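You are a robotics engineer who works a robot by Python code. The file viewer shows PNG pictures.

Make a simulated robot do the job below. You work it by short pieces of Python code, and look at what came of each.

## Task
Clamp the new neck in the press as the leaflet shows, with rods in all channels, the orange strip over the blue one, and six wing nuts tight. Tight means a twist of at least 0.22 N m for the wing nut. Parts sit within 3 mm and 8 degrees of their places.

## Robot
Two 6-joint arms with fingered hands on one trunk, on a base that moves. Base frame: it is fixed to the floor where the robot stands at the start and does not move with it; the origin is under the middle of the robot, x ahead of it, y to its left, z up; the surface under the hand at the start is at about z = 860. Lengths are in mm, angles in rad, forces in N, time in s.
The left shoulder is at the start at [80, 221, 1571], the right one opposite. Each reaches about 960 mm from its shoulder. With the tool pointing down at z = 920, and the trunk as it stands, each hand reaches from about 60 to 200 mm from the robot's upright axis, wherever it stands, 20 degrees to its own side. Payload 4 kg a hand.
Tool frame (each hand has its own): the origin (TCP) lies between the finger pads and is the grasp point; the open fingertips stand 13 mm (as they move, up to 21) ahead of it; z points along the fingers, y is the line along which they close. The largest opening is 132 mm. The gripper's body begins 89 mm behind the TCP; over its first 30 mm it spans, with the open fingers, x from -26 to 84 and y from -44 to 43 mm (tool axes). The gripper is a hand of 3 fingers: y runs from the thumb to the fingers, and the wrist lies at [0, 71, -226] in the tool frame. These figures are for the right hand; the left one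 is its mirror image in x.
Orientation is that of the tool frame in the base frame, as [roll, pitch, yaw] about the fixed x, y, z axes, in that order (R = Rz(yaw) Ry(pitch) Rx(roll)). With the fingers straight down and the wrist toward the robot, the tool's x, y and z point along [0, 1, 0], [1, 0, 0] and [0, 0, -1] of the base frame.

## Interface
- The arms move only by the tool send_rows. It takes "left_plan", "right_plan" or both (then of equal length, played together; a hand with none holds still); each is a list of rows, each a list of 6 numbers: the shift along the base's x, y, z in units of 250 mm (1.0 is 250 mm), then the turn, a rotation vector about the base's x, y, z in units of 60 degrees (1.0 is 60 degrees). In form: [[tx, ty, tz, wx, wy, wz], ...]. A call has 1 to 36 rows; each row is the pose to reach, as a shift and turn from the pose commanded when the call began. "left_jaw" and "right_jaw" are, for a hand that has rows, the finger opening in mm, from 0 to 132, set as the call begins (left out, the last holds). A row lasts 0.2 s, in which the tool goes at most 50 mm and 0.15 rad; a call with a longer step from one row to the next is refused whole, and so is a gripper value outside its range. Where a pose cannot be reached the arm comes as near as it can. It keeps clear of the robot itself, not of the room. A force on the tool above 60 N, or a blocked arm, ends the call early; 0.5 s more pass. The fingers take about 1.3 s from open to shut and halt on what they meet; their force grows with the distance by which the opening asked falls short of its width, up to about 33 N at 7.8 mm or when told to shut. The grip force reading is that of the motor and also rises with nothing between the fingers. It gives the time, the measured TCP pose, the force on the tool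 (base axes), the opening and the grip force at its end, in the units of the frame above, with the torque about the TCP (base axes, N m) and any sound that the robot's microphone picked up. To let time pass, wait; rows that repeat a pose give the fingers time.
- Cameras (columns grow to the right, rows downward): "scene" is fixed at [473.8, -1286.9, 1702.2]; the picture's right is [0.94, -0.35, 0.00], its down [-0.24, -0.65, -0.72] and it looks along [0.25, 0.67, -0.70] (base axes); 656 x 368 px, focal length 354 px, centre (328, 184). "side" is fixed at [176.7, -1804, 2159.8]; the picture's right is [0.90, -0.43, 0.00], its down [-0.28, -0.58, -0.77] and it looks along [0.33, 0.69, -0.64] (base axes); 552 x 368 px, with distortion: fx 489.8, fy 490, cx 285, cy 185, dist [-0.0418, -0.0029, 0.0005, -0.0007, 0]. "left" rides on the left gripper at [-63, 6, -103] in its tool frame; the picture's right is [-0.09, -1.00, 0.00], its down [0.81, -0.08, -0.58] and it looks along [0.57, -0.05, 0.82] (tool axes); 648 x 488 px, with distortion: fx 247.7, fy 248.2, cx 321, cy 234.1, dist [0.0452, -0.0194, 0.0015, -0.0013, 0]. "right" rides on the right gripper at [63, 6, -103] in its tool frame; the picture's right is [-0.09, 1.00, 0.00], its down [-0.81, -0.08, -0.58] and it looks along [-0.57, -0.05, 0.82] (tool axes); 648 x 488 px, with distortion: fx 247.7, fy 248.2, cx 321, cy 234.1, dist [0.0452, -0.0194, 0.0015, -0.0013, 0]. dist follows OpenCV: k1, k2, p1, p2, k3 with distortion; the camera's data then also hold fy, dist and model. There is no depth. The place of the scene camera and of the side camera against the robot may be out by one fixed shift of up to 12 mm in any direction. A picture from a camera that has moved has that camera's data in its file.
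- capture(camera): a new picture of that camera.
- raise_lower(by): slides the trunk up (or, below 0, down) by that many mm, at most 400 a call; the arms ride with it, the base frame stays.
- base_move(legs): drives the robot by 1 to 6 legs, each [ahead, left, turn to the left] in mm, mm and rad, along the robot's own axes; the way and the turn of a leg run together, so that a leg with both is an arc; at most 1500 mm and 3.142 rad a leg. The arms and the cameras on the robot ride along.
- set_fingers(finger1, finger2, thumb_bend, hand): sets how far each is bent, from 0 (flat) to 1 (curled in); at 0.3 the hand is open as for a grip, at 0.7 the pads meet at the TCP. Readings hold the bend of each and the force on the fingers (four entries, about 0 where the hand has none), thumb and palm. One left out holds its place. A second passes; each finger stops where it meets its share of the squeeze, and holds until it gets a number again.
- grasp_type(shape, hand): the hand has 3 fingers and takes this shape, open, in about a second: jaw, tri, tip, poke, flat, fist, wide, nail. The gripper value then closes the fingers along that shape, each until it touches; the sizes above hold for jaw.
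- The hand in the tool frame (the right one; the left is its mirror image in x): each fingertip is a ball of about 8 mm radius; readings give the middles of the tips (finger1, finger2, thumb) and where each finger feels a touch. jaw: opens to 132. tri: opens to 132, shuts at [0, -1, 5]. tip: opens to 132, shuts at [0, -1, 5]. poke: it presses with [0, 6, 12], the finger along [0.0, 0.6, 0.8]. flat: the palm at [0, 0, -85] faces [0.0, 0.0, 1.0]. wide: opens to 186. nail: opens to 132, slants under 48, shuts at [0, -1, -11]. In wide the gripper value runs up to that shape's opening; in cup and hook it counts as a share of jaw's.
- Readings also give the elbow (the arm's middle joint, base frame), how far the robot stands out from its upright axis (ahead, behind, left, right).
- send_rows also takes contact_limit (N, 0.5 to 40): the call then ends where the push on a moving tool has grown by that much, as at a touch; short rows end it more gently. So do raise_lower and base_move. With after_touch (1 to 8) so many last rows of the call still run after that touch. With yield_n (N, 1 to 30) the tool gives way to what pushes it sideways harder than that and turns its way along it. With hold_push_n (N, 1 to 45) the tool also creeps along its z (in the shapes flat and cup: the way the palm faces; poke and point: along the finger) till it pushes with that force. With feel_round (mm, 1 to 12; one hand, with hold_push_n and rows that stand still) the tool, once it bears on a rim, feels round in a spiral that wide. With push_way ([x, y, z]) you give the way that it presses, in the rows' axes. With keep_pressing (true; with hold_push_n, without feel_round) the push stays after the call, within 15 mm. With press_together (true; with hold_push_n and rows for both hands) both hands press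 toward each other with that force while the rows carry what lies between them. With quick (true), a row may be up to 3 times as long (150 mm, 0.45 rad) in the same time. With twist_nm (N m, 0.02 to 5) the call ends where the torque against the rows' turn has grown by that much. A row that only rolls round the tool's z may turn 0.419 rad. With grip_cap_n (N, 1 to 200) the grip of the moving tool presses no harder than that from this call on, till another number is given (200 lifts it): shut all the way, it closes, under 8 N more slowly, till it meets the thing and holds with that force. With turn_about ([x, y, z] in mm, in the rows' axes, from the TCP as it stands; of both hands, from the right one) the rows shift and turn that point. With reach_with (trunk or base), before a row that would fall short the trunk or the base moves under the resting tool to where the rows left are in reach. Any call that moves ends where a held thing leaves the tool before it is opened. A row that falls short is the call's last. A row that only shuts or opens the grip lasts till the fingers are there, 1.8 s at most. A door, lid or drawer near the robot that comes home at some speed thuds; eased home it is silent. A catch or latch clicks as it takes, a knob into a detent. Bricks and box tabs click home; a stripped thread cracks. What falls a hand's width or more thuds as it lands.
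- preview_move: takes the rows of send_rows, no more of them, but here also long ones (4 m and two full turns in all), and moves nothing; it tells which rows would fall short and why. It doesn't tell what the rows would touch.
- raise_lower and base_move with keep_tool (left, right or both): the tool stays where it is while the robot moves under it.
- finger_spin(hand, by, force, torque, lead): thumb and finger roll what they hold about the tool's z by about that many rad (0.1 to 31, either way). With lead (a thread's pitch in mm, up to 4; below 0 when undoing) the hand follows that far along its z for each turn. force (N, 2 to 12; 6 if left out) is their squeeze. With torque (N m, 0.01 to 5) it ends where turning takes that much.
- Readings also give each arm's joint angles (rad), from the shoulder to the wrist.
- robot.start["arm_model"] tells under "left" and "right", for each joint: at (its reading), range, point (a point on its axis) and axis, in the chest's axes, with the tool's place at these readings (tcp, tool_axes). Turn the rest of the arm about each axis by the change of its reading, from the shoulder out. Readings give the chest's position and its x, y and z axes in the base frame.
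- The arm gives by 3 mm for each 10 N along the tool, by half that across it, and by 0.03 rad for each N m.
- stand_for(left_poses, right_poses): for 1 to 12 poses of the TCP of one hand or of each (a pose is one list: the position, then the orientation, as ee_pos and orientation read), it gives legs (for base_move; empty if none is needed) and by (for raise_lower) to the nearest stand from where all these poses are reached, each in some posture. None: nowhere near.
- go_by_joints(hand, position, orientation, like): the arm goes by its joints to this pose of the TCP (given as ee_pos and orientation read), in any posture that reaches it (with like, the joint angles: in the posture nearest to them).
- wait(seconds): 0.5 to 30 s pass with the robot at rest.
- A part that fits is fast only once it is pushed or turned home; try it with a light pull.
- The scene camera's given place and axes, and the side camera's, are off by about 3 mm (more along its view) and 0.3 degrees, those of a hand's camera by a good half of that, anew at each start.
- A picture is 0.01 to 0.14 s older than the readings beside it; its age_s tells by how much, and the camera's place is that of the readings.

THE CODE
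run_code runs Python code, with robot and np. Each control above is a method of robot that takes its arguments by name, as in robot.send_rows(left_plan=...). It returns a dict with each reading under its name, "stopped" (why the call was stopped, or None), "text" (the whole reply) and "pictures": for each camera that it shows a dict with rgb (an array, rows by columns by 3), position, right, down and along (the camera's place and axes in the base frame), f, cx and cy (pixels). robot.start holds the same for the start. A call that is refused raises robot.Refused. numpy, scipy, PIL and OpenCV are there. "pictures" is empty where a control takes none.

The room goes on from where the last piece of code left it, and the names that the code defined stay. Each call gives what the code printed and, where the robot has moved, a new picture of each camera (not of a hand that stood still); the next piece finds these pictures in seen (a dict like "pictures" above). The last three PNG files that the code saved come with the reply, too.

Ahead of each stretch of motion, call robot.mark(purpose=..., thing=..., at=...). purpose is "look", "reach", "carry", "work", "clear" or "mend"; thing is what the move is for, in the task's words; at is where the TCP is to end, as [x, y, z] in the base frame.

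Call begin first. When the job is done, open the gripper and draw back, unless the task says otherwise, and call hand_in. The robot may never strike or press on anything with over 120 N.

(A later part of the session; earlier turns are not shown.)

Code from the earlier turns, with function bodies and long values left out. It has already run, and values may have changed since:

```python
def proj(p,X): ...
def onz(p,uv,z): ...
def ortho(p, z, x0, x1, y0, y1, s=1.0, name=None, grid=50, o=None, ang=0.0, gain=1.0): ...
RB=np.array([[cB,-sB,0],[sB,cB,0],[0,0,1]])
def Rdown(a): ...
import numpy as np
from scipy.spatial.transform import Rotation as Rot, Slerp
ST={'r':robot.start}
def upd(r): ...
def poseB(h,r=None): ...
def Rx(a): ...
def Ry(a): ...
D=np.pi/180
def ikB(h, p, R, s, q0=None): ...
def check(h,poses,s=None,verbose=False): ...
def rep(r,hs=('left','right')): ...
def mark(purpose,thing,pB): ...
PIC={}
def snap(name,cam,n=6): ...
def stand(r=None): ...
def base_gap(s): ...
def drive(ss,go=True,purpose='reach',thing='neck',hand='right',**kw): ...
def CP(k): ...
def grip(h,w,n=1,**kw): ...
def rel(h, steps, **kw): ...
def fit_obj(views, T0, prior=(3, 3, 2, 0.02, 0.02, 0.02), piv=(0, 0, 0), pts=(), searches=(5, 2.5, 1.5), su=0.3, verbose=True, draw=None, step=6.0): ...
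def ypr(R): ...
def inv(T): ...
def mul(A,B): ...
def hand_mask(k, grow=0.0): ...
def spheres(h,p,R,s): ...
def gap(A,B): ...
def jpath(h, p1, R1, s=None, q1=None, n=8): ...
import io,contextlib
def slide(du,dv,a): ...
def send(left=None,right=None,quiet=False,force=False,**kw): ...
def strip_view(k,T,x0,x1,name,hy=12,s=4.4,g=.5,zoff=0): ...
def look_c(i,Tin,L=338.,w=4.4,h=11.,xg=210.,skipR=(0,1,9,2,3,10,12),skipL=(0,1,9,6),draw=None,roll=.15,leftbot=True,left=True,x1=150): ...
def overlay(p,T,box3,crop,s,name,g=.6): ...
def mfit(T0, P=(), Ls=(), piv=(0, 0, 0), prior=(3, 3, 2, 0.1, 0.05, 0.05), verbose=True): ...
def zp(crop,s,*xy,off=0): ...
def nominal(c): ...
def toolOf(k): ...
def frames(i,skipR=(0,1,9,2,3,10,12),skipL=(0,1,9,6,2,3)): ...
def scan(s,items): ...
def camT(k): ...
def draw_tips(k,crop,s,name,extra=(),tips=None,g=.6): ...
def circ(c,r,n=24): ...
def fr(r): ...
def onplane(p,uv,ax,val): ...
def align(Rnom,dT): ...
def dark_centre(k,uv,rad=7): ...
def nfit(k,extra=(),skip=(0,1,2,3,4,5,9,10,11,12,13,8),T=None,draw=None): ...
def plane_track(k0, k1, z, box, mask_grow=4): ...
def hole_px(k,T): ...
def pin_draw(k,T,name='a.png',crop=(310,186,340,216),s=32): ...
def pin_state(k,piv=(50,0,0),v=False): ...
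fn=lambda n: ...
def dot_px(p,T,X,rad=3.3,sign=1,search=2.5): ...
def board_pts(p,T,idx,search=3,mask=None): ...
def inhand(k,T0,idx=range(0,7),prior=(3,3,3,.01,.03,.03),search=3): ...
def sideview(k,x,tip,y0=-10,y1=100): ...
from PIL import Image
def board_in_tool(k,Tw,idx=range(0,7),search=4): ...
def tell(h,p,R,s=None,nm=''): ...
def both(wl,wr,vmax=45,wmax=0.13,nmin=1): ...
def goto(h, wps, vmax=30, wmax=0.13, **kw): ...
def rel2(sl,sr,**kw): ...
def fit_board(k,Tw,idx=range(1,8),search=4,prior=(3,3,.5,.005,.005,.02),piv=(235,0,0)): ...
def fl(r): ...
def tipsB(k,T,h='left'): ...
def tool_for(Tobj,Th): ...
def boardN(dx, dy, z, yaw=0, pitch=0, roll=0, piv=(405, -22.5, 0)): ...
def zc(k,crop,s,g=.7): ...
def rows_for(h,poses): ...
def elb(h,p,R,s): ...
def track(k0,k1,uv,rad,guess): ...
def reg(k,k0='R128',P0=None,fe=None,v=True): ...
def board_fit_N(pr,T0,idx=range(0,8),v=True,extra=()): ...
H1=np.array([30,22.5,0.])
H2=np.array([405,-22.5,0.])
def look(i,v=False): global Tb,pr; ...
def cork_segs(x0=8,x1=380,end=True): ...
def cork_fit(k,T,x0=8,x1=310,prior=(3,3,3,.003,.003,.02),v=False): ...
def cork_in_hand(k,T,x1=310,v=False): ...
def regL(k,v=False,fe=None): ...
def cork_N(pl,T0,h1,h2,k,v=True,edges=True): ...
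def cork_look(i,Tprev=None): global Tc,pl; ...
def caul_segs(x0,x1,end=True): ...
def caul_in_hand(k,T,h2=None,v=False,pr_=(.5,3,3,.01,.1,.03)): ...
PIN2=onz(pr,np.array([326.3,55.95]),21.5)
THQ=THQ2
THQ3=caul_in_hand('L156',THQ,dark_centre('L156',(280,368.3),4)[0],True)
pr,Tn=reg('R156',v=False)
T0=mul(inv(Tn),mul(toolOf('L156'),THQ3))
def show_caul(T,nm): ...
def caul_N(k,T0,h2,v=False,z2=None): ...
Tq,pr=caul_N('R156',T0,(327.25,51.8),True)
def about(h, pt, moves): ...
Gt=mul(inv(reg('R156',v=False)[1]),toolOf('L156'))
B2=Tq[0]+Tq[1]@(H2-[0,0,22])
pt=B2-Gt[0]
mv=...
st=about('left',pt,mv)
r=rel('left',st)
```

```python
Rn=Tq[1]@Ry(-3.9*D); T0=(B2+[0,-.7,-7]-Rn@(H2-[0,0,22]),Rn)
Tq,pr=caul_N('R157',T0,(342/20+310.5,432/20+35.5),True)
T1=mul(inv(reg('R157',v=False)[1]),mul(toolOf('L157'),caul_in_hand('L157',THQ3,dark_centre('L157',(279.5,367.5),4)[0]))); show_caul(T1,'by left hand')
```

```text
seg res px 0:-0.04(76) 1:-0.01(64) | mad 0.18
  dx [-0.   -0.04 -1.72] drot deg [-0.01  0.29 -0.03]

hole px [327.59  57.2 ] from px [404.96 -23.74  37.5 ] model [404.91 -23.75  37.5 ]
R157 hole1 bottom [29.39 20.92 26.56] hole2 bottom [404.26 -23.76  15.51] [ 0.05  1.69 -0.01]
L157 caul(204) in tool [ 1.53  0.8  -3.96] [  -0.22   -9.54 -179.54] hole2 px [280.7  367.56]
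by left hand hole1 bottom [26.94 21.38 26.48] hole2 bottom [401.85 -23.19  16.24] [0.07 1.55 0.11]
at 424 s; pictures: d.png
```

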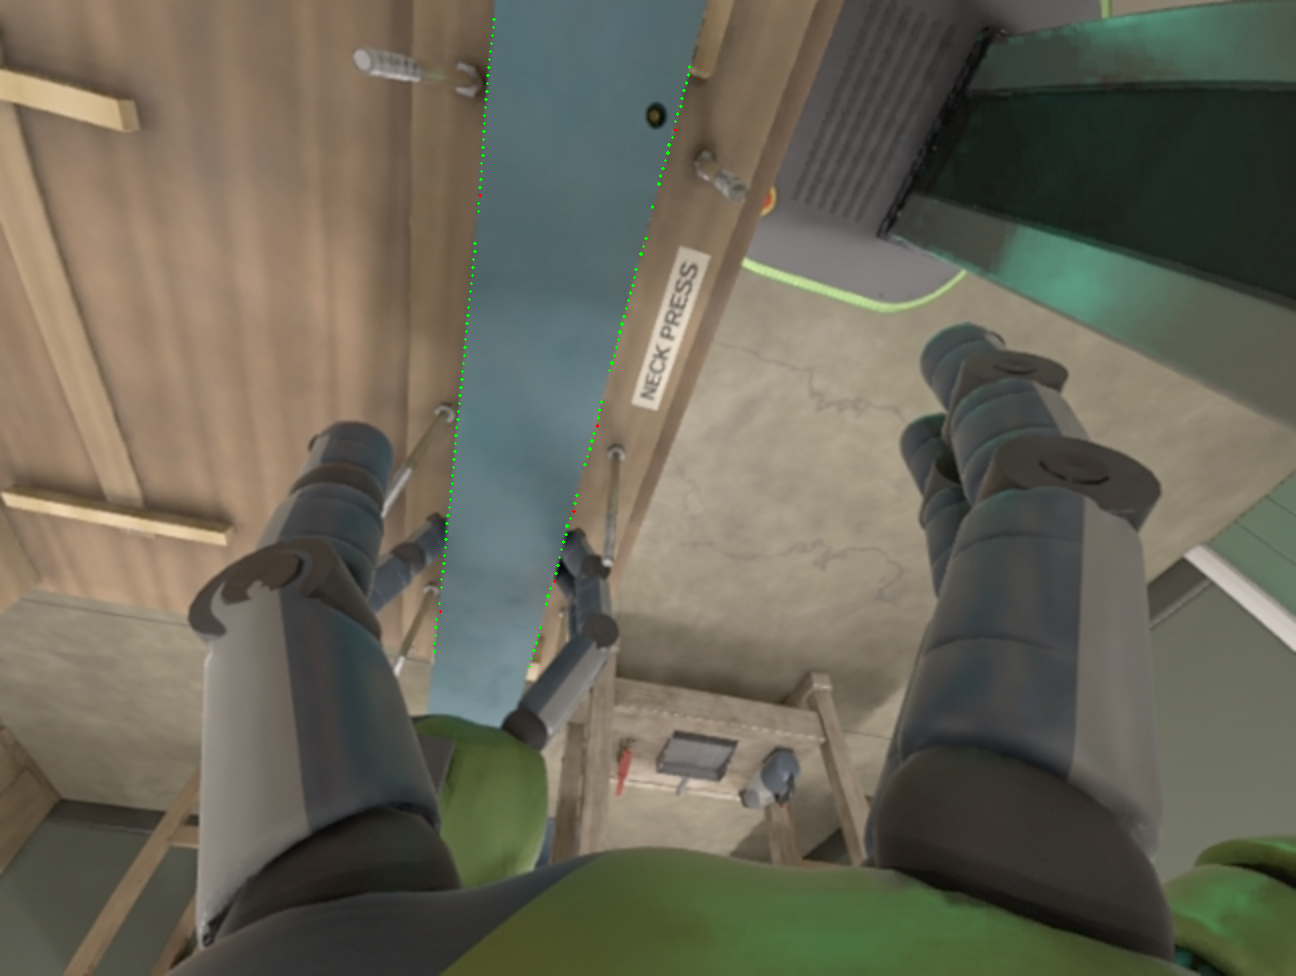

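```python
pt=np.array([203,-23,-21.])
mv=[((1.0,.4,0),(0,-.15*D,0)),((1.0,.4,0),(0,-.6*D,0)),((1.0,.4,0),(0,-1.1*D,0)),((1.0,.4,-.5),(0,-1.55*D,0))]
r=rel('left',about('left',pt,mv),contact_limit=4); fl(r); print(RB.T@np.array(r['left_torque']))
snap('L158','left',6); snap('R158','right',6)
B2=Tq[0]+Tq[1]@(H2-[0,0,22]); Rn=Tq[1]@Ry(-1.55*D); T0=(B2+[1,.4,-.5]-Rn@(H2-[0,0,22]),Rn)
print(dark_centre('L158',(279.5,367.5),4))
Image.fromarray(zc('R158',(311,36,343,68),20,.5)).save('y.png')
```

```text
left p [249.71  89.76 944.  ] yaw -90.02 z [ 167.    1. -986.] F [ 0.51  0.52 -4.9 ] T [-0.04  0.17 -0.02] w 52.1 gf 33.1
stand [ 535.17 -287.53   90.01 1485.6 ] t 425.0
425.0 [[-11.1, 33.4, 5.5], [12.1, 34.1, 5.1], [0.4, -34.2, 3.3]] [0.54, 0.54, 0.53] [17.1, 15.1, 0.1, 0.0, 32.1, 0.1] [[-11.9, 29.7, 4.9], [12.6, 29.6, 5.5], [0.0, -29.0, 2.9]] [ 0.51  0.52 -4.9 ]
[-0.04  0.17 -0.02]
(array([280.  , 365.84]), np.float64(1.3842730148969893))
at 425 s; pictures: scene, left, side, y.png
```

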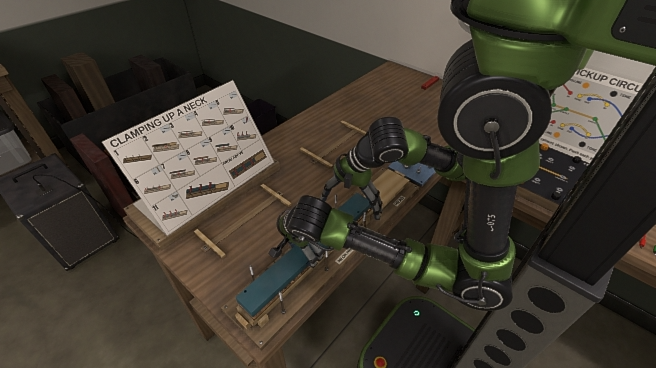

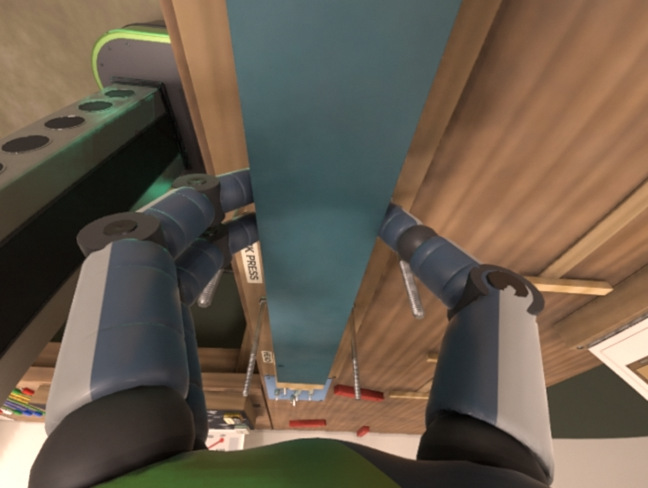

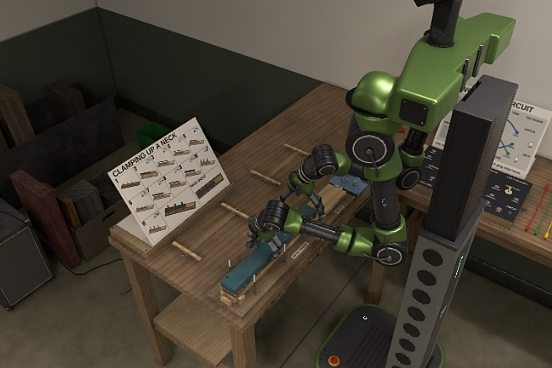

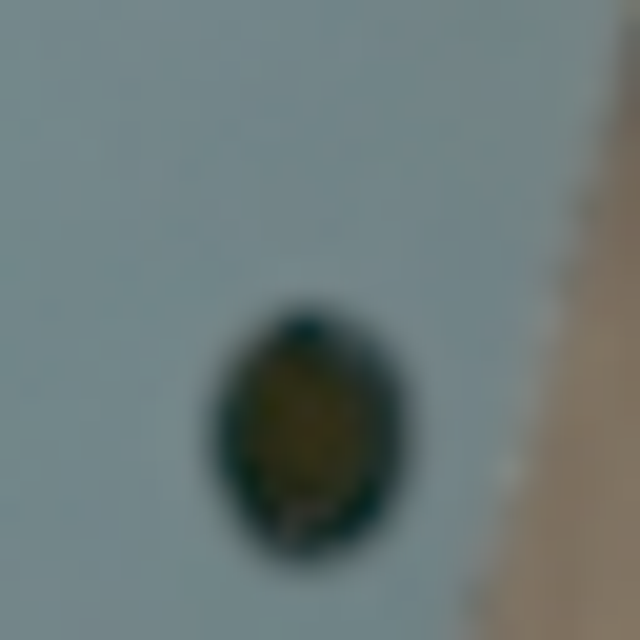

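```python
Tq,pr=caul_N('R158',T0,(308/20+310.5,432/20+35.5))
T1=mul(inv(reg('R158',v=False)[1]),mul(toolOf('L158'),caul_in_hand('L158',THQ3,(280.,365.84)))); show_caul(T1,'by left hand')
r=rel('left',[(0,.3,-1.5,0,-.15*D,0),(0,.5,-3.5,0,-.35*D,0),(0,.5,-5.5,0,-.5*D,0),(0,.5,-7.5,0,-.5*D,0),(0,.5,-9,0,-.5*D,0)],contact_limit=4); fl(r); print(RB.T@np.array(r['left_torque']))
snap('L159','left',6); snap('R159','right',6); print(dark_centre('L159',(280,366),4))
Image.fromarray(zc('R159',(311,36,343,68),20,.5)).save('y.png')
```

```text
hole px [326.03  57.16] from px [404.79 -22.79  35.61] model [404.78 -22.88  35.61]
R158 hole1 bottom [29.57 22.22 17.84] hole2 bottom [404.53 -22.89  13.61] [-0.02  0.65 -0.02]
L158 caul(204) in tool [ 1.67  0.62 -3.92] [  -0.18  -10.13 -179.58] hole2 px [281.03 365.37]
by left hand hole1 bottom [28.08 22.33 17.45] hole2 bottom [403.1  -22.4   13.89] [0.04 0.5  0.4 ]
STOPPED: stopped in row 5 (left hand): the force on the tool changed by as much as was asked; the commanded pose now lies on the row's line, as far along as the tool got
left p [249.8   91.42 940.4 ] yaw -90.04 z [ 183.   -2. -983.] F [ 1.14 -0.84 -2.6 ] T [ 0.02 -0.01 -0.01] w 48.0 gf 32.5
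stand [ 535.08 -287.71   90.01 1485.6 ] t 426.6
426.6 [[-12.3, 31.5, 3.5], [11.7, 30.9, 3.6], [0.1, -31.2, 3.6]] [0.57, 0.57, 0.55] [14.8, 15.6, 0.0, 0.0, 29.7, 0.0] [[-11.6, 28.3, 3.5], [12.4, 28.6, 3.7], [0.3, -29.0, 2.6]] [ 1.14 -0.84 -2.6 ]
[ 0.02 -0.01 -0.01]
(array([279.86, 364.88]), np.float64(1.9763064841877374))
at 427 s; pictures: scene, left, side, y.png
```

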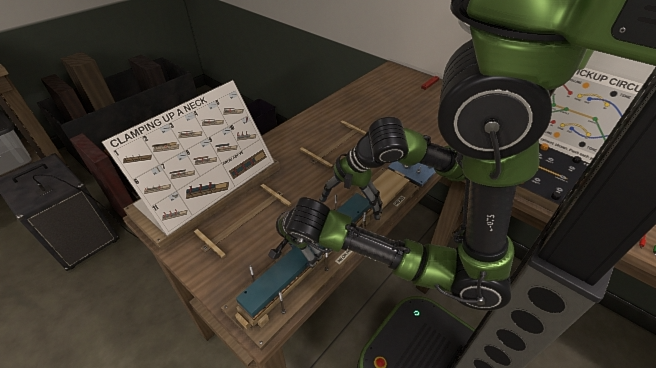

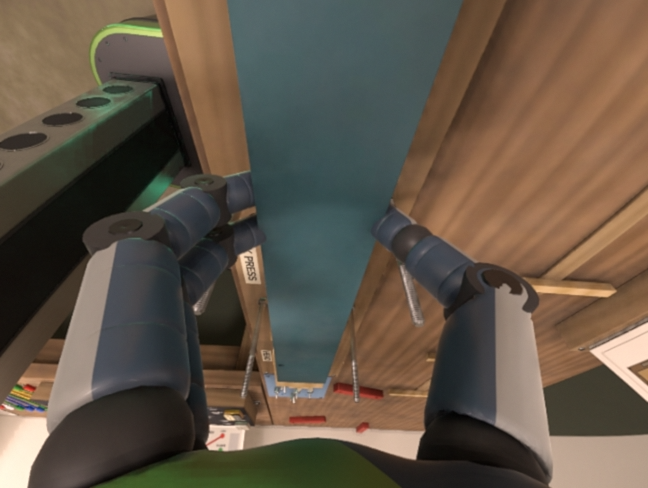

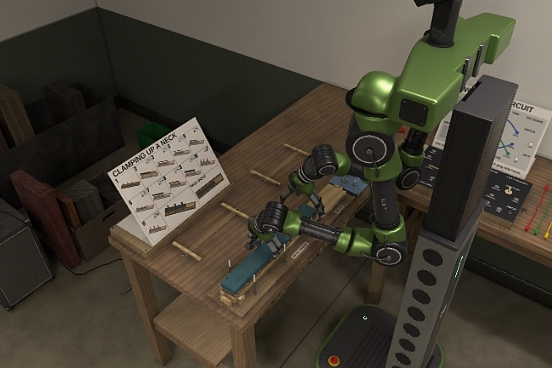

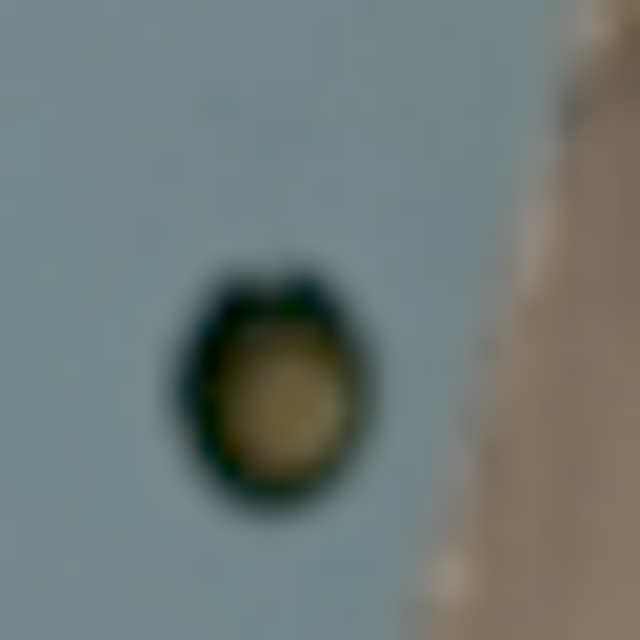

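```python
B2=Tq[0]+Tq[1]@(H2-[0,0,22]); Rn=Tq[1]@Ry(-.5*D); T0=(B2+[0,.5,-3]-Rn@(H2-[0,0,22]),Rn)
Tq,pr=caul_N('R159',T0,(275/20+310.5,392/20+35.5))
T1=mul(inv(reg('R159',v=False)[1]),mul(toolOf('L159'),caul_in_hand('L159',THQ3,(279.9,364.9)))); show_caul(T1,'by left hand')
snap('SC159','scene',8); snap('SD159','side',8)
Image.fromarray(np.concatenate([zc('SC159',(220,255,300,325),8,.7),zc('SD159',(205,245,285,315),8,.7)],1)).save('z.png')
```

```text
hole px [324.53  55.18] from px [405.44 -21.47  33.67] model [405.45 -21.66  33.67]
R159 hole1 bottom [30.41 23.54 12.65] hole2 bottom [405.39 -21.66  11.67] [-0.03  0.15 -0.01]
L159 caul(204) in tool [ 1.69  0.34 -3.58] [  -0.12  -10.3  -179.75] hole2 px [281.21 364.46]
by left hand hole1 bottom [28.83 24.32 10.31] hole2 bottom [403.87 -20.34  10.94] [ 0.05 -0.1  -0.01]
at 427 s; pictures: z.png
```

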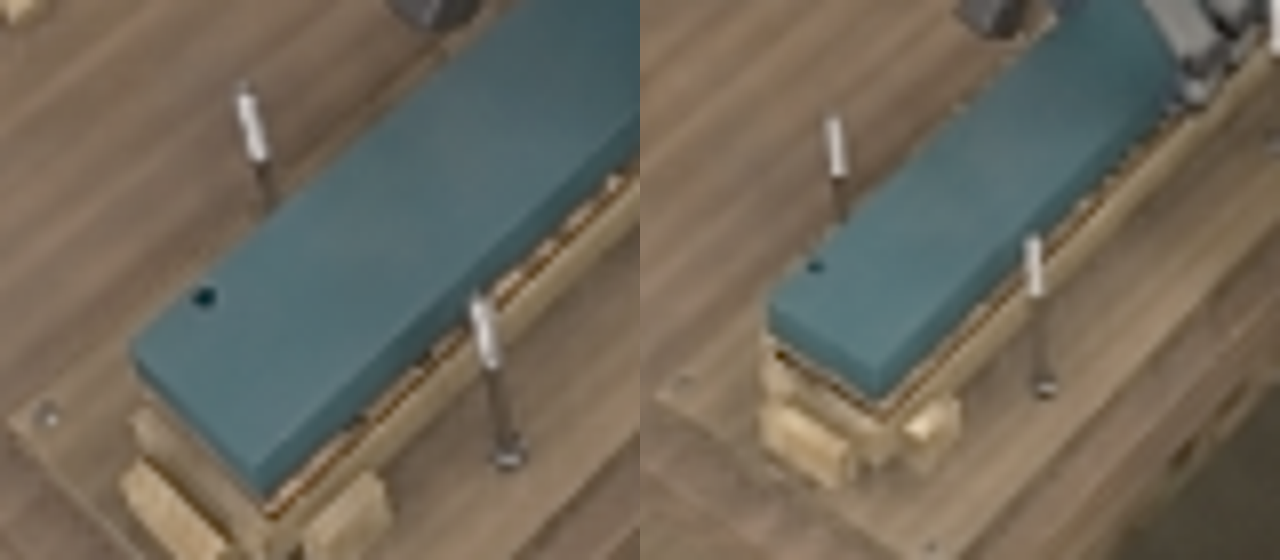

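```python
r=rel('left',[(0,-0.9,-1.2)]); fl(r)
mark('clear','teal caul',[-50,100,1040])
r=grip('left',72,n=1)
snap('R160','right',6); snap('L160','left',3)
Tq,pr=caul_N('R160',(Tq[0]+[0,-.9,-1.5],Tq[1]),dark_centre('R160',(325.5,56),9)[0])
s=stand()
RLp=Rdown(268*D)@Ry(30*D); print(RLp[:,2]); pLp=np.array([-50,100,1040.])
print(elb('left',pLp,RLp,s))
for sb in (s,[500,-230,90,1486],[560,-240,90,1486],[600,-240,90,1486],[625,-235,90,1486]):
    print(np.round(sb))
    scan(sb,[('b1',(860,240,868),(339,)),('b2',(1245,135,868),(19,)),('b3',(1370,355,868),(90,270)),('s1',(122,90,950),(0,)),('s1 hi',(122,90,1000),(0,)),('s2',(282,90,950),(0,)),('s3',(442,90,950),(0,))])
```

```text
left p [249.92  90.79 940.4 ] yaw -90.04 z [ 183.   -2. -983.] F [0.83 0.92 0.3 ] T [-0.08  0.03  0.01] w 47.8 gf 32.7
stand [ 535.53 -287.5    90.01 1485.6 ] t 427.2
427.2 [[-12.3, 31.5, 3.5], [11.7, 30.9, 3.6], [0.1, -31.2, 3.6]] [0.56, 0.56, 0.55] [14.6, 15.0, 0.1, 0.0, 31.0, 0.0] [[-12.1, 28.9, 4.6], [12.1, 28.6, 4.3], [-0.1, -29.6, 3.3]] [0.83 0.92 0.3 ]
left p [249.87  90.7  941.5 ] yaw -90.04 z [ 183.   -2. -983.] F [-0.14 -0.26 -1.1 ] T [ 0.   -0.01 -0.02] w 70.8 gf 0.1
stand [ 535.43 -287.9    90.01 1485.6 ] t 429.4
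  tips [[-12.8, 42.9, 5.4], [12.1, 43.6, 4.3], [-0.4, -45.5, 4.6]] ff [0.0, 0.0, 0.0, 0.0, 0.0, 0.0] touch None
hole px [324.15  55.18] from px [405.59 -21.95  32.05] model [405.58 -21.75  32.05]
R160 hole1 bottom [30.52 22.95 10.46] hole2 bottom [405.56 -21.75  10.05] [ 0.05  0.06 -0.01]
[ 0.5  -0.02 -0.87]
(array([-398.65,  169.74, 1166.2 ]), np.float64(0.15665776210733084), np.float64(128.4500349429269), array([ 1.1 ,  0.45,  0.  ,  1.43,  0.88, -1.85,  2.47]))
[ 535. -288.   90. 1486.]
   b1 ['339: m0.42 s118 j7 1.56']
   b2 ['19: m0.17 s-54 j7 0.24']
   b3 ['90: m0.19 s-247 j7 -0.75', '270: m0.19 s-161 j7 1.88']
   s1 ['0: m0.54 s12 j7 2.46']
   s1 hi ['0: m0.45 s33 j7 2.55']
   s2 ['0: m0.53 s131 j7 2.47']
   s3 ['0: m0.60 s226 j7 2.29']
[ 500 -230   90 1486]
   b1 ['339: m0.31 s145 j7 1.48']
   b2 ['19: m0.16 s-55 j7 0.14']
   b3 ['90: m0.19 s-234 j7 -0.81', '270: m0.19 s-156 j7 1.80']
   s1 ['0: m0.38 s63 j7 2.63']
   s1 hi ['0: m0.33 s85 j7 2.68']
   s2 ['0: m0.45 s183 j7 2.55']
   s3 ['0: m0.54 s276 j7 2.32']
[ 560 -240   90 1486]
   b1 ['339: m0.40 s157 j7 1.60']
   b2 ['19: m0.19 s-14 j7 0.20']
   b3 ['90: m0.19 s-201 j7 -0.75', '270: m0.19 s-117 j7 1.83']
   s1 ['0: m0.44 s11 j7 2.56']
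   s1 hi ['0: m0.36 s31 j7 2.64']
   s2 ['0: m0.43 s136 j7 2.57']
   s3 ['0: m0.60 s240 j7 2.41']
[ 600 -240   90 1486]
   b1 ['339: m0.45 s166 j7 1.67']
   b2 ['19: m0.03 s14 j7 0.26']
   b3 ['90: m0.19 s-175 j7 -0.72', '270: m0.19 s-90 j7 1.84']
   s1 ['0: m0.19 s-23 j7 2.50']
   s1 hi ['0: m0.19 s-3 j7 2.54']
   s2 ['0: m0.41 s106 j7 2.59']
   s3 ['0: m0.54 s217 j7 2.46']
[ 625 -235   90 1486]
   b1 ['339: m0.49 s174 j7 1.72']
   b2 ['19: m-0.06 s34 j7 0.29']
   b3 ['90: m0.19 s-157 j7 -0.69', '270: m0.19 s-70 j7 1.85']
   s1 ['0: m0.19 s-42 j7 2.54']
   s1 hi ['0: m0.19 s-23 j7 2.57']
   s2 ['0: m0.39 s89 j7 2.61']
   s3 ['0: m0.50 s203 j7 2.50']
at 429 s; pictures: scene, left, side
```

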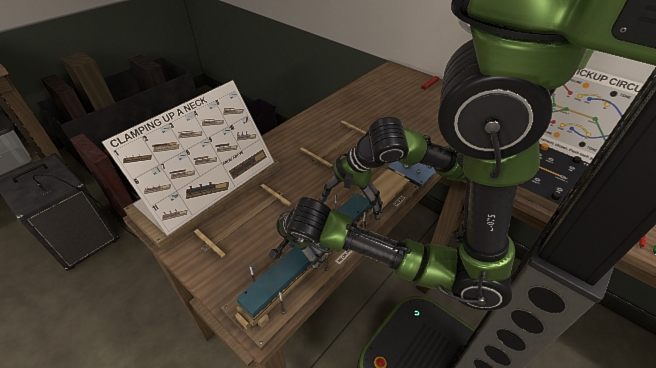

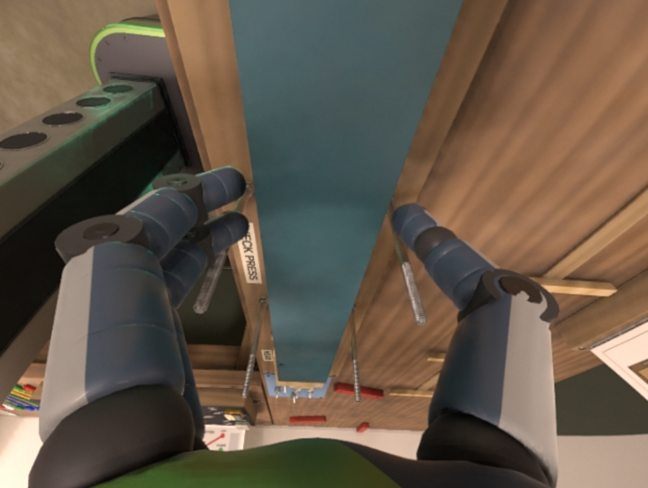

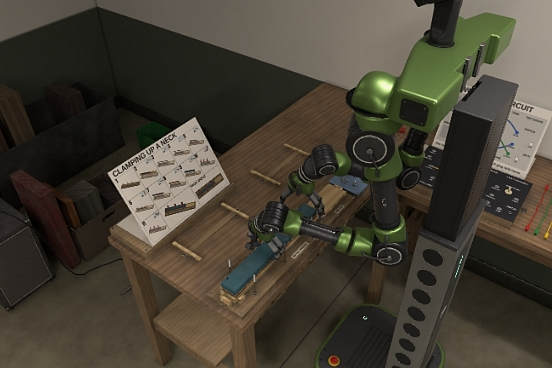

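```python
res=[]
for u in (590,615,640,670,700):
  for v in (-200,-160,-130,-110):
    for hd in (70,80,90,100):
      for H in (1400,1440):
        s=np.array([u,v,hd,H],float); g=base_gap(s)
        if min(g)<22: continue
        ok=[]
        for p,az in [((1370,355,868),270),((1245,135,868),19),((442,90,1000),0),((282,90,955),0),((282,90,1000),0)]:
            q,m,sl,pts=ikB('right',np.array(p,float),Rdown(az*D),s)
            ok.append((m,sl,pts[2][2]) if q is not None else (-9,-9,0))
        ok=np.array(ok)
        res.append((u,v,hd,H,round(min(g)),np.round(ok[:,0],2).tolist(),np.round(ok[:,1]).tolist(),np.round(ok[:,2]).tolist()))
for x in sorted(res,key=lambda x:-x[6][0])[:14]: print(x)
print([ (v,np.round(base_gap(np.array([600,v,90,1440.])))) for v in (-230,-160,-110)])
```

```text
(700, -160, 70, 1400, 34, [0.7, -0.41, 0.3, 0.31, 0.28], [25.0, 137.0, 201.0, 51.0, 65.0], [1156.0, 1057.0, 1070.0, 1158.0, 1164.0])
(590, -110, 90, 1400, 25, [0.47, -0.42, 0.14, 0.09, 0.07], [8.0, 102.0, 355.0, 200.0, 217.0], [1192.0, 1077.0, 1026.0, 1055.0, 1063.0])
(700, -160, 70, 1440, 34, [0.44, -0.31, 0.34, 0.35, 0.31], [6.0, 115.0, 186.0, 37.0, 53.0], [1218.0, 1096.0, 1103.0, 1197.0, 1198.0])
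(590, -130, 100, 1400, 22, [0.31, -0.4, 0.12, 0.06, 0.05], [2.0, 93.0, 375.0, 218.0, 236.0], [1218.0, 1083.0, 1024.0, 1048.0, 1056.0])
(590, -130, 90, 1400, 35, [0.19, -0.4, 0.19, 0.13, 0.11], [-1.0, 96.0, 348.0, 195.0, 212.0], [1238.0, 1081.0, 1027.0, 1058.0, 1066.0])
(590, -110, 90, 1440, 25, [0.19, -0.3, 0.18, 0.11, 0.09], [-10.0, 81.0, 335.0, 181.0, 202.0], [1260.0, 1117.0, 1064.0, 1091.0, 1096.0])
(590, -160, 100, 1400, 44, [0.19, -0.38, 0.19, 0.12, 0.1], [-11.0, 84.0, 364.0, 211.0, 229.0], [1240.0, 1090.0, 1025.0, 1051.0, 1059.0])
(615, -200, 100, 1400, 28, [0.19, -0.39, 0.24, 0.19, 0.16], [-11.0, 90.0, 328.0, 178.0, 194.0], [1240.0, 1085.0, 1030.0, 1065.0, 1074.0])
(590, -160, 90, 1400, 35, [0.19, -0.38, 0.24, 0.18, 0.16], [-16.0, 85.0, 336.0, 186.0, 202.0], [1241.0, 1089.0, 1029.0, 1061.0, 1070.0])
(590, -130, 100, 1440, 22, [0.19, -0.28, 0.15, 0.08, 0.06], [-16.0, 73.0, 353.0, 199.0, 220.0], [1261.0, 1124.0, 1064.0, 1084.0, 1089.0])
(590, -130, 90, 1440, 35, [0.19, -0.28, 0.22, 0.15, 0.13], [-19.0, 75.0, 328.0, 177.0, 197.0], [1262.0, 1122.0, 1065.0, 1093.0, 1098.0])
(590, -160, 100, 1440, 44, [0.19, -0.26, 0.22, 0.14, 0.12], [-29.0, 64.0, 343.0, 192.0, 213.0], [1264.0, 1131.0, 1064.0, 1086.0, 1092.0])
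(615, -200, 100, 1440, 28, [0.19, -0.27, 0.28, 0.21, 0.18], [-29.0, 70.0, 309.0, 160.0, 180.0], [1264.0, 1126.0, 1067.0, 1100.0, 1106.0])
(590, -200, 100, 1400, 51, [0.19, -0.34, 0.27, 0.2, 0.17], [-30.0, 70.0, 347.0, 199.0, 216.0], [1244.0, 1101.0, 1027.0, 1056.0, 1064.0])
[(-230, array([ 247.,  145.,   25., 1457.,  320.,  135.])), (-160, array([ 240.,   75.,   25., 1390.,  250.,  135.])), (-110, array([ 240.,   25.,   25., 1342.,  200.,  135.]))]
at 429 s; pictures: none, as the robot has not moved
```

```python
ortho(CP('R138'),875.3,800,1500,80,460,1.8,'o.png',20,gain=1.1)
snap('SC160','scene',8); snap('SD160','side',8)
ims=[]
for k in ('SC160','SD160'):
    ortho(CP(k),875.3,700,1560,0,680,0.8,'t.tmp.bmp',50,gain=1.4); ims.append(np.array(Image.open('t.tmp.bmp')))
Image.fromarray(np.concatenate(ims,1)).save('b.png')
```

```text
at 429 s; pictures: o.png, b.png
```

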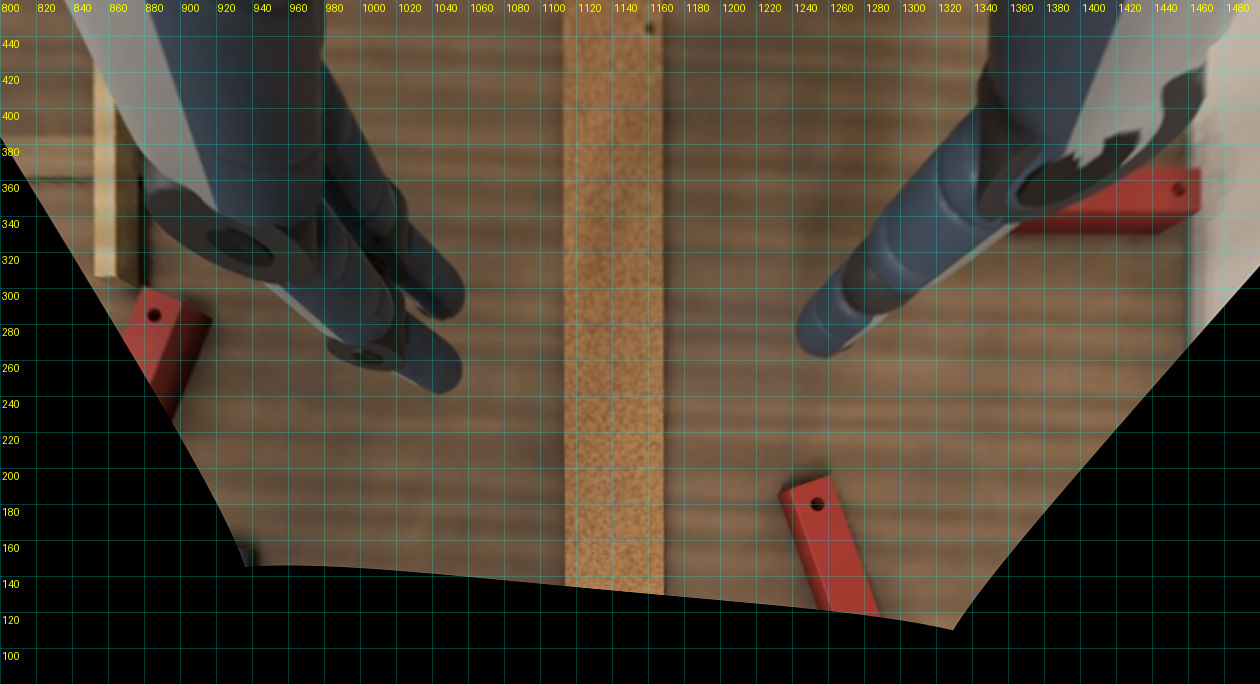

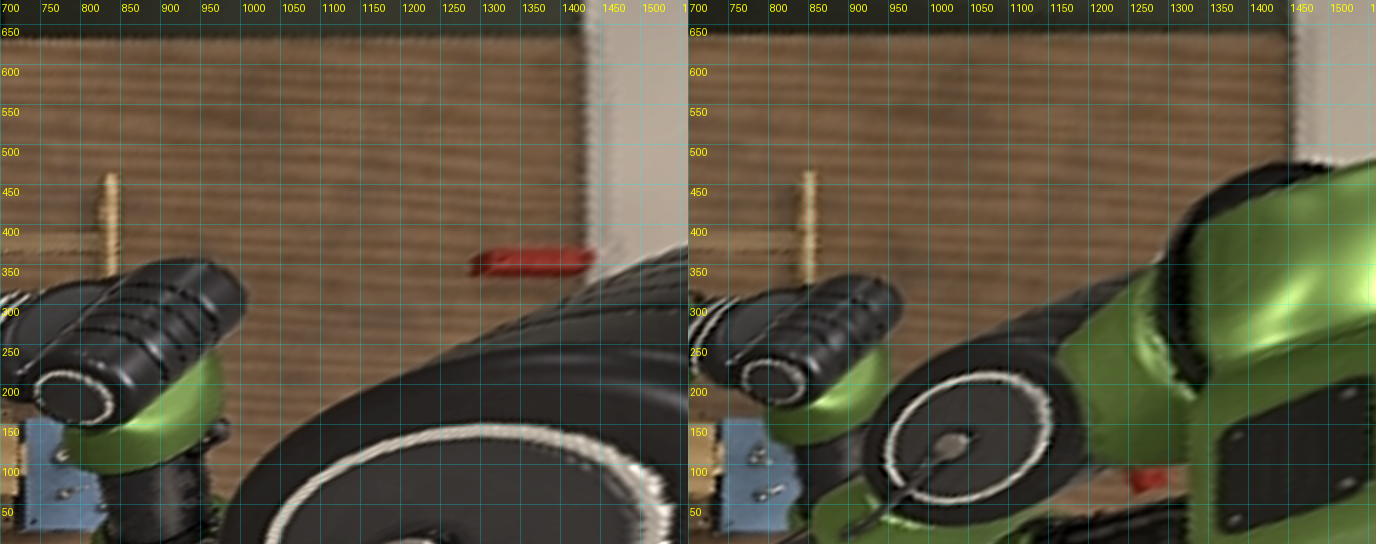

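```python
for sb in [(600,-140,90),(600,-160,90),(590,-130,90),(600,-150,85),(600,-150,95)]:
    print(sb,np.round(base_gap(np.array(sb+(1400,),float))))
for H in (1400,1340,1300,1260):
    sb=(595,-135,90,H)
    for u in (1380,1365):
        tell('right',(u,355,872),Rdown(270*D),sb,H)
    tell('right',(1365,355,930),Rdown(270*D),sb,H)
    tell('right',(1380,355,872),Rdown(270*D)@Ry(12*D),sb,'pitch')
for H in (1440,1486,1520):
    sb=(595,-135,90,H)
    for ro in (0,-8,-15): tell('right',(1270,131,872),Rdown(19*D)@Rx(ro*D),sb,(H,ro))
    for p in [(442,90,1000),(442,90,955),(282,90,1000),(282,90,955)]: tell('right',p,Rdown(0),sb,H); tell('right',p,Rdown(0)@Rx(-10*D),sb,'roll')
print(elb('left',pLp,RLp,np.array([595,-135,90,1486.])))
```

```text
(600, -140, 90) [ 240.   55.   25. 1370.  230.  135.]
(600, -160, 90) [ 240.   75.   25. 1390.  250.  135.]
(590, -130, 90) [ 230.   45.   35. 1358.  220.  145.]
(600, -150, 85) [ 252.   53.   15. 1373.  230.  143.]
(600, -150, 95) [ 226.   53.   29. 1389.  230.  114.]
1400 right [1380  355  872] m0.19 s-6 q [ 1.03  1.03  0.    0.22  0.72 -0.98  1.79] elbow [1106.  120. 1241.]
1400 right [1365  355  872] m0.43 s6 q [ 1.02  0.91  0.    0.46  0.67 -1.07  1.88] elbow [1086.  112. 1201.]
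1400 right [1365  355  930] m0.74 s28 q [ 1.02  0.84  0.    0.77  0.61 -1.26  2.04] elbow [1072.  104. 1178.]
pitch right [1380  355  872] m0.73 s28 q [ 0.99  0.74  0.    0.77  0.55 -1.01  1.9 ] elbow [1049.   99. 1150.]
1340 right [1380  355  872] m0.61 s17 q [ 1.03  0.9   0.    0.64  0.62 -1.22  1.99] elbow [1087.  108. 1140.]
1340 right [1365  355  872] m0.74 s29 q [ 1.02  0.83  0.    0.78  0.6  -1.26  2.04] elbow [1072.  104. 1118.]
1340 right [1365  355  930] m0.61 s47 q [ 1.02  0.84  0.    0.94  0.58 -1.4   2.14] elbow [1073.  105. 1120.]
pitch right [1380  355  872] m0.83 s52 q [ 0.99  0.72  0.    0.98  0.5  -1.18  2.  ] elbow [1045.   96. 1085.]
1300 right [1380  355  872] m0.68 s30 q [ 1.03  0.89  0.    0.79  0.6  -1.32  2.07] elbow [1085.  107. 1096.]
1300 right [1365  355  872] m0.65 s42 q [ 1.02  0.83  0.    0.9   0.59 -1.36  2.11] elbow [1072.  104. 1078.]
1300 right [1365  355  930] m0.53 s57 q [ 1.02  0.86  0.    1.01  0.57 -1.48  2.19] elbow [1077.  107. 1087.]
pitch right [1380  355  872] m0.74 s66 q [ 0.99  0.73  0.    1.07  0.48 -1.27  2.06] elbow [1047.   98. 1048.]
1260 right [1380  355  872] m0.59 s40 q [ 1.03  0.9   0.    0.88  0.59 -1.41  2.13] elbow [1086.  108. 1059.]
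1260 right [1365  355  872] m0.56 s53 q [ 1.02  0.85  0.    0.98  0.58 -1.45  2.17] elbow [1075.  106. 1043.]
1260 right [1365  355  930] m0.45 s64 q [ 1.02  0.9   0.    1.06  0.57 -1.55  2.24] elbow [1084.  111. 1058.]
pitch right [1380  355  872] m0.65 s78 q [ 0.99  0.75  0.    1.15  0.47 -1.36  2.1 ] elbow [1052.  101. 1015.]
(1440, 0) right [1270  131  872] m-0.26 s61 q [ 1.19  0.52  0.    1.04  0.04 -2.26  0.07] elbow [1019.   27. 1135.]
(1440, -8) right [1270  131  872] m-0.20 s92 q [ 1.19  0.42  0.    1.24  0.03 -2.21  0.07] elbow [ 987.   15. 1113.]
(1440, -15) right [1270  131  872] m-0.13 s118 q [ 1.18  0.33  0.    1.37  0.02 -2.14  0.07] elbow [ 960.    5. 1099.]
1440 right [ 442   90 1000] m0.23 s322 q [-1.12 -0.02  0.    2.18  0.29 -1.52  2.77] elbow [ 788.  -42. 1065.]
roll right [ 442   90 1000] m0.19 s295 q [-1.17  0.08  0.    2.09  0.21 -1.69  2.81] elbow [ 752.  -28. 1070.]
1440 right [442  90 955] m0.27 s296 q [-1.12 -0.07  0.    2.1   0.3  -1.39  2.73] elbow [ 805.  -50. 1064.]
roll right [442  90 955] m0.22 s272 q [-1.17  0.03  0.    2.01  0.2  -1.55  2.79] elbow [ 770.  -35. 1067.]
1440 right [ 282   90 1000] m0.13 s191 q [-1.26  0.34  0.    1.7   0.21 -1.38  2.87] elbow [ 660.   -6. 1101.]
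roll right [ 282   90 1000] m0.11 s159 q [-1.29  0.45  0.    1.57  0.15 -1.51  2.89] elbow [ 625.    0. 1120.]
1440 right [282  90 955] m0.16 s171 q [-1.26  0.31  0.    1.62  0.21 -1.26  2.84] elbow [ 672.  -10. 1095.]
roll right [282  90 955] m0.13 s141 q [-1.29  0.41  0.    1.48  0.15 -1.4   2.87] elbow [ 636.   -3. 1113.]
(1486, 0) right [1270  131  872] m-0.10 s36 q [ 1.19  0.56  0.    0.85  0.03 -2.11  0.06] elbow [1028.   31. 1189.]
(1486, -8) right [1270  131  872] m-0.06 s67 q [ 1.19  0.43  0.    1.08  0.03 -2.07  0.06] elbow [ 991.   17. 1162.]
(1486, -15) right [1270  131  872] m0.00 s92 q [ 1.18  0.34  0.    1.23  0.02 -2.01  0.06] elbow [ 962.    5. 1145.]
1486 right [ 442   90 1000] m0.27 s296 q [-1.12 -0.08  0.    2.09  0.3  -1.38  2.73] elbow [ 806.  -50. 1110.]
roll right [ 442   90 1000] m0.22 s271 q [-1.17  0.03  0.    2.01  0.2  -1.55  2.79] elbow [ 770.  -35. 1113.]
1486 right [442  90 955] m0.31 s267 q [-1.12 -0.11  0.    1.99  0.31 -1.25  2.69] elbow [ 817.  -56. 1110.]
roll right [442  90 955] m0.24 s245 q [-1.17 -0.01  0.    1.91  0.21 -1.42  2.76] elbow [ 782.  -41. 1112.]
1486 right [ 282   90 1000] m0.16 s171 q [-1.26  0.31  0.    1.62  0.21 -1.26  2.84] elbow [ 672.  -10. 1141.]
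roll right [ 282   90 1000] m0.13 s140 q [-1.29  0.41  0.    1.48  0.15 -1.39  2.87] elbow [ 636.   -3. 1159.]
1486 right [282  90 955] m0.19 s148 q [-1.26  0.28  0.    1.52  0.22 -1.14  2.81] elbow [ 679.  -12. 1138.]
roll right [282  90 955] m0.15 s119 q [-1.29  0.39  0.    1.38  0.15 -1.27  2.85] elbow [ 642.   -5. 1155.]
(1520, 0) right [1270  131  872] m0.05 s16 q [ 1.19  0.62  0.    0.64  0.03 -1.96  0.05] elbow [1045.   37. 1238.]
(1520, -8) right [1270  131  872] m0.06 s46 q [ 1.19  0.46  0.    0.93  0.02 -1.95  0.06] elbow [ 999.   20. 1202.]
(1520, -15) right [1270  131  872] m0.11 s71 q [ 1.18  0.35  0.    1.1   0.02 -1.9   0.06] elbow [ 967.    8. 1182.]
1520 right [ 442   90 1000] m0.30 s274 q [-1.12 -0.1   0.    2.02  0.3  -1.28  2.7 ] elbow [ 815.  -55. 1144.]
roll right [ 442   90 1000] m0.24 s251 q [-1.17 -0.    0.    1.94  0.21 -1.45  2.77] elbow [ 780.  -40. 1146.]
1520 right [442  90 955] m0.34 s243 q [-1.12 -0.12  0.    1.91  0.32 -1.16  2.66] elbow [ 822.  -58. 1144.]
roll right [442  90 955] m0.26 s223 q [-1.17 -0.02  0.    1.83  0.21 -1.32  2.74] elbow [ 788.  -43. 1145.]
1520 right [ 282   90 1000] m0.18 s154 q [-1.26  0.29  0.    1.54  0.22 -1.17  2.82] elbow [ 678.  -12. 1172.]
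roll right [ 282   90 1000] m0.14 s125 q [-1.29  0.4   0.    1.41  0.15 -1.3   2.86] elbow [ 641.   -4. 1190.]
1520 right [282  90 955] m0.21 s129 q [-1.26  0.28  0.    1.43  0.23 -1.04  2.79] elbow [ 682.  -13. 1171.]
roll right [282  90 955] m0.16 s102 q [-1.29  0.39  0.    1.29  0.16 -1.18  2.84] elbow [ 644.   -5. 1189.]
(array([-425.35,  114.13, 1171.29]), np.float64(-0.059540796714248945), np.float64(120.3570139964977), array([ 1.4 ,  0.48,  0.  ,  1.39,  0.89, -2.07,  2.26]))
at 429 s; pictures: none, as the robot has not moved
```

```python
BOX=[((7,0,800),(1485,650,860.3)),((25,15,860),(727,166,890)),((45,58,860),(520,122,945)),((900,-900,800),(1490,0,900)),((1490,-900,0),(1600,900,2500))]+[((u-4,v-4,860),(u+4,v+4,973)) for u in (122,282,442) for v in (38,141.5)]
def envgap(A,n=None):
    P,rr=A[0][:n],A[1][:n]
    return min((np.linalg.norm(np.maximum(0,np.maximum(np.array(a)-P,P-np.array(b))),axis=1)-rr).min() for a,b in BOX)
s0=stand(); S5=np.array([597,-140,90,1305.])
out=[]
for p in [(u,v,z) for u in (-150,-100,-50,0,50) for v in (-200,-150,-100,-50,0,50) for z in (1100,1160,1220)]:
    for az,pi in ((300,0),(330,0),(300,25),(330,-25)):
        R=Rdown(az*D)@Ry(pi*D); A=spheres('left',np.array(p,float),R,s0)
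        if A[2]<0.1 or A[3]<40 or A[4][6]<0: continue
        p2=np.array(p)+[S5[0]-s0[0],S5[1]-s0[1],S5[3]-s0[3]]
        B=spheres('left',p2,R,S5); out.append((round(envgap(B)),p,az,pi,round(A[2],2),np.round(A[4],2).tolist()))
for x in sorted(out,key=lambda x:-x[0])[:12]: print(x)
print(ST['r']['left_joint angles'])
for x in sorted([x for x in out if x[0]>35],key=lambda x:np.linalg.norm(np.array(x[1])-[250,90,1000]))[:8]: print('near',x)
```

```text
(38, (-150, -200, 1100), 300, 0, np.float64(0.14), [1.69, 0.28, 0.0, 1.97, 0.66, -1.87, 2.3])
(37, (-150, -200, 1160), 330, 0, np.float64(0.18), [1.63, 0.33, 0.0, 2.13, 0.37, -1.83, 2.77])
(33, (-150, -100, 1100), 300, 25, np.float64(0.12), [1.57, 0.44, 0.0, 1.65, 0.85, -1.89, 2.63])
(27, (-100, -200, 1160), 330, 0, np.float64(0.12), [1.64, 0.23, 0.0, 2.29, 0.38, -1.89, 2.78])
(26, (-150, -200, 1100), 330, 0, np.float64(0.23), [1.63, 0.22, 0.0, 2.07, 0.36, -1.67, 2.7])
(25, (-150, -150, 1100), 300, 0, np.float64(0.19), [1.57, 0.28, 0.0, 1.98, 0.6, -1.82, 2.38])
(24, (-150, -100, 1160), 300, 0, np.float64(0.11), [1.46, 0.38, 0.0, 2.03, 0.57, -1.9, 2.54])
(23, (-150, -150, 1160), 330, 0, np.float64(0.16), [1.51, 0.33, 0.0, 2.13, 0.29, -1.8, 2.84])
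(18, (-100, -200, 1100), 330, 0, np.float64(0.22), [1.64, 0.11, 0.0, 2.22, 0.37, -1.71, 2.71])
(18, (-100, -50, 1100), 300, 25, np.float64(0.14), [1.46, 0.33, 0.0, 1.83, 0.83, -1.86, 2.74])
(17, (-150, -50, 1100), 300, 25, np.float64(0.18), [1.47, 0.45, 0.0, 1.64, 0.82, -1.82, 2.68])
(16, (-100, -150, 1100), 300, 0, np.float64(0.15), [1.57, 0.16, 0.0, 2.14, 0.61, -1.86, 2.4])
[0.428, -0.353, 0.0, 2.157, 0.429, -1.227, 2.752]
near (38, (-150, -200, 1100), 300, 0, np.float64(0.14), [1.69, 0.28, 0.0, 1.97, 0.66, -1.87, 2.3])
near (37, (-150, -200, 1160), 330, 0, np.float64(0.18), [1.63, 0.33, 0.0, 2.13, 0.37, -1.83, 2.77])
at 429 s; pictures: none, as the robot has not moved
```

```python
pl0,Rl0=poseB('left'); pr0,Rr0=poseB('right'); s0=stand()
RLp=Rdown(300*D); pLp=np.array([-165,-205,1110.])
wl=[(pl0,Rl0),(pl0+[-10,0,45],Rl0),(pl0+[-30,0,85],Rdown(270*D)@Ry(5*D)),(np.array([60,30,1075.]),Rdown(272*D)),(np.array([-90,-80,1100.]),Rdown(288*D)),(pLp,RLp)]
dS=np.array([S5[0]-s0[0],S5[1]-s0[1],S5[3]-s0[3]]); pA=np.array([1345,335,965.]); pre=pA-dS; print(pre)
tell('right',pre,Rdown(270*D),s0); print(ST['r']['right_joint angles'])
wr=jpath('right',pre,Rdown(270*D),n=24)
for p,R in wr[::2]: print(np.round(p),np.round(R[:,2],2))
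a,b=both(wl,wr,vmax=75,wmax=0.3); print(len(a)); check('left',a); check('right',b)
print(min(gap(spheres('left',x[0],x[1],s0),spheres('right',y[0],y[1],s0)) for x,y in zip(a,b)))
print([round(envgap(spheres('right',y[0],y[1],s0))) for y in b]); print([round(envgap(spheres('left',y[0],y[1],s0))) for y in a])
print(robot.preview_move(left_plan=rows_for('left',a))['text'])
drive([S5[:3]],False)
```

```text
[1283.43  187.1  1145.6 ]
 right [1283.  187. 1146.] m0.40 s89 q [ 1.02  0.8   0.    1.22  0.57 -1.6   2.27] elbow [1007.  -53. 1254.]
[-1.056, 0.103, 0.0, 2.018, -0.414, -1.539, -2.578]
[ 390.   52. 1038.] [-0. -0. -1.]
[ 376.  105. 1046.] [-0.29 -0.08 -0.95]
[ 378.  181. 1065.] [-0.55  0.01 -0.83]
[ 409.  272. 1091.] [-0.71  0.23 -0.67]
[ 477.  364. 1118.] [-0.69  0.52 -0.51]
[ 580.  442. 1140.] [-0.49  0.77 -0.4 ]
[ 710.  491. 1155.] [-0.18  0.92 -0.35]
[ 851.  502. 1159.] [ 0.17  0.9  -0.39]
[ 987.  475. 1154.] [ 0.45  0.73 -0.51]
[1102.  418. 1144.] [ 0.58  0.47 -0.67]
[1188.  343. 1136.] [ 0.52  0.21 -0.83]
[1246.  263. 1134.] [ 0.3   0.03 -0.95]
[1283.  187. 1146.] [ 0.  0. -1.]
24
left 24 rows: joint margin 0.13, stretch left 250, leaflet gap 270, arm lowest z 1039, max dq 0.08
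right 24 rows: joint margin 0.40, stretch left 89, leaflet gap 138, arm lowest z 1049, max dq 0.22
81.42957022372667
[63, 71, 85, 101, 117, 143, 163, 191, 192, 195, 199, 205, 212, 222, 226, 227, 230, 235, 240, 218, 198, 168, 133, 118]
[11, 16, 31, 55, 79, 72, 71, 76, 84, 98, 116, 125, 134, 147, 163, 181, 198, 206, 211, 215, 221, 228, 235, 239]
every row is in reach
left fingertips at the last pose, as now bent (base frame): [[410.0, -1255.0, 1102.0], [423.0, -1235.0, 1101.0], [342.0, -1198.0, 1103.0]]
legs [[147.892, -61.585, 0.0]] gaps leg/shelf/leg2/amp/col/col2 [ 202.   55.   28. 1370.  230.  138.] leaflet gap [124. 210.]
at 429 s; pictures: scene, side
```

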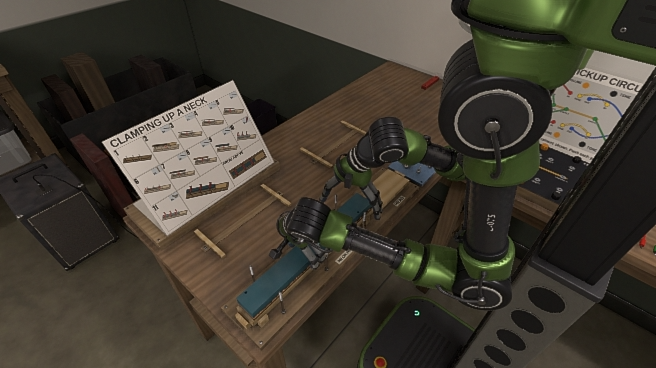

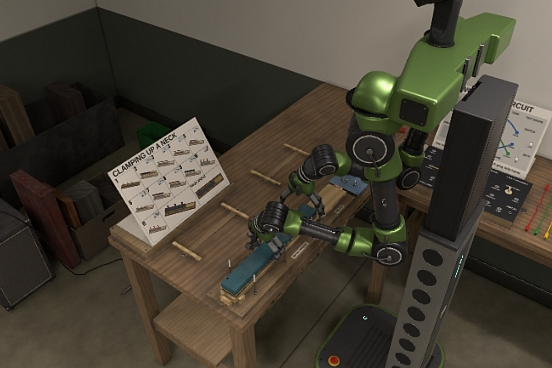

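```python
mark('reach','red bar',[1380,355,875])
r=send(left=a,right=b,quick=True,right_jaw=56); print([l for l in r['text'].split('\n') if 'reach' in l])
assert not r['stopped'] and np.linalg.norm(poseB('right')[0]-pre)<8
r=drive([S5[:3]],True,'reach','red bar')
assert not r['stopped']
mark('reach','red bar',[1380,355,875])
r=upd(robot.raise_lower(by=float(S5[3]-stand()[3]))); rep(r)
snap('R161','right',6)
ortho(CP('R161'),875.3,1280,1520,280,420,5,'o.png',10,gain=1.1)
```

```text
left p [-164.28 -207.25 1107.4 ] yaw -60.06 z [   -5.    -2. -1000.] F [0.5 0.3 0. ] T [-0.   -0.01 -0.03] w 71.1 gf 0.1
right p [1283.13  187.43 1147.  ] yaw -89.97 z [    4.     4. -1000.] F [-0.17  0.32  0.1 ] T [ 0.02 -0.   -0.02] w 56.3 gf 0.0
stand [ 536.74 -287.35   90.01 1485.5 ] t 435.7
[]
legs [[147.346, -60.272, -0.0]] gaps leg/shelf/leg2/amp/col/col2 [ 203.   55.   28. 1370.  230.  138.] leaflet gap [504. 694.]
left p [-104.03  -58.95 1106.  ] yaw -60.35 z [   -3.    -1. -1000.] F [0.27 0.08 0.3 ] T [ 0.02 -0.   -0.01] w 71.1 gf 0.0
right p [1346.09  331.67 1149.1 ] yaw -90.14 z [    0.     4. -1000.] F [-0.32 -0.17  0.4 ] T [-0.04 -0.01  0.01] w 56.3 gf 0.1
stand [ 597.14 -140.04   89.86 1485.8 ] t 438.1
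left p [-104.07  -57.11  927.3 ] yaw -60.35 z [   -5.    -2. -1000.] F [-0.32 -0.39  0.5 ] T [-0.01 -0.   -0.01] w 71.1 gf 0.1
right p [1346.65  332.51  968.1 ] yaw -90.14 z [    2.     3. -1000.] F [-0.55 -0.61 -0.4 ] T [-0.03  0.04 -0.01] w 56.3 gf 0.0
stand [ 596.07 -139.7    89.86 1305.2 ] t 440.8
at 441 s; pictures: scene, right, left, side, o.png
```

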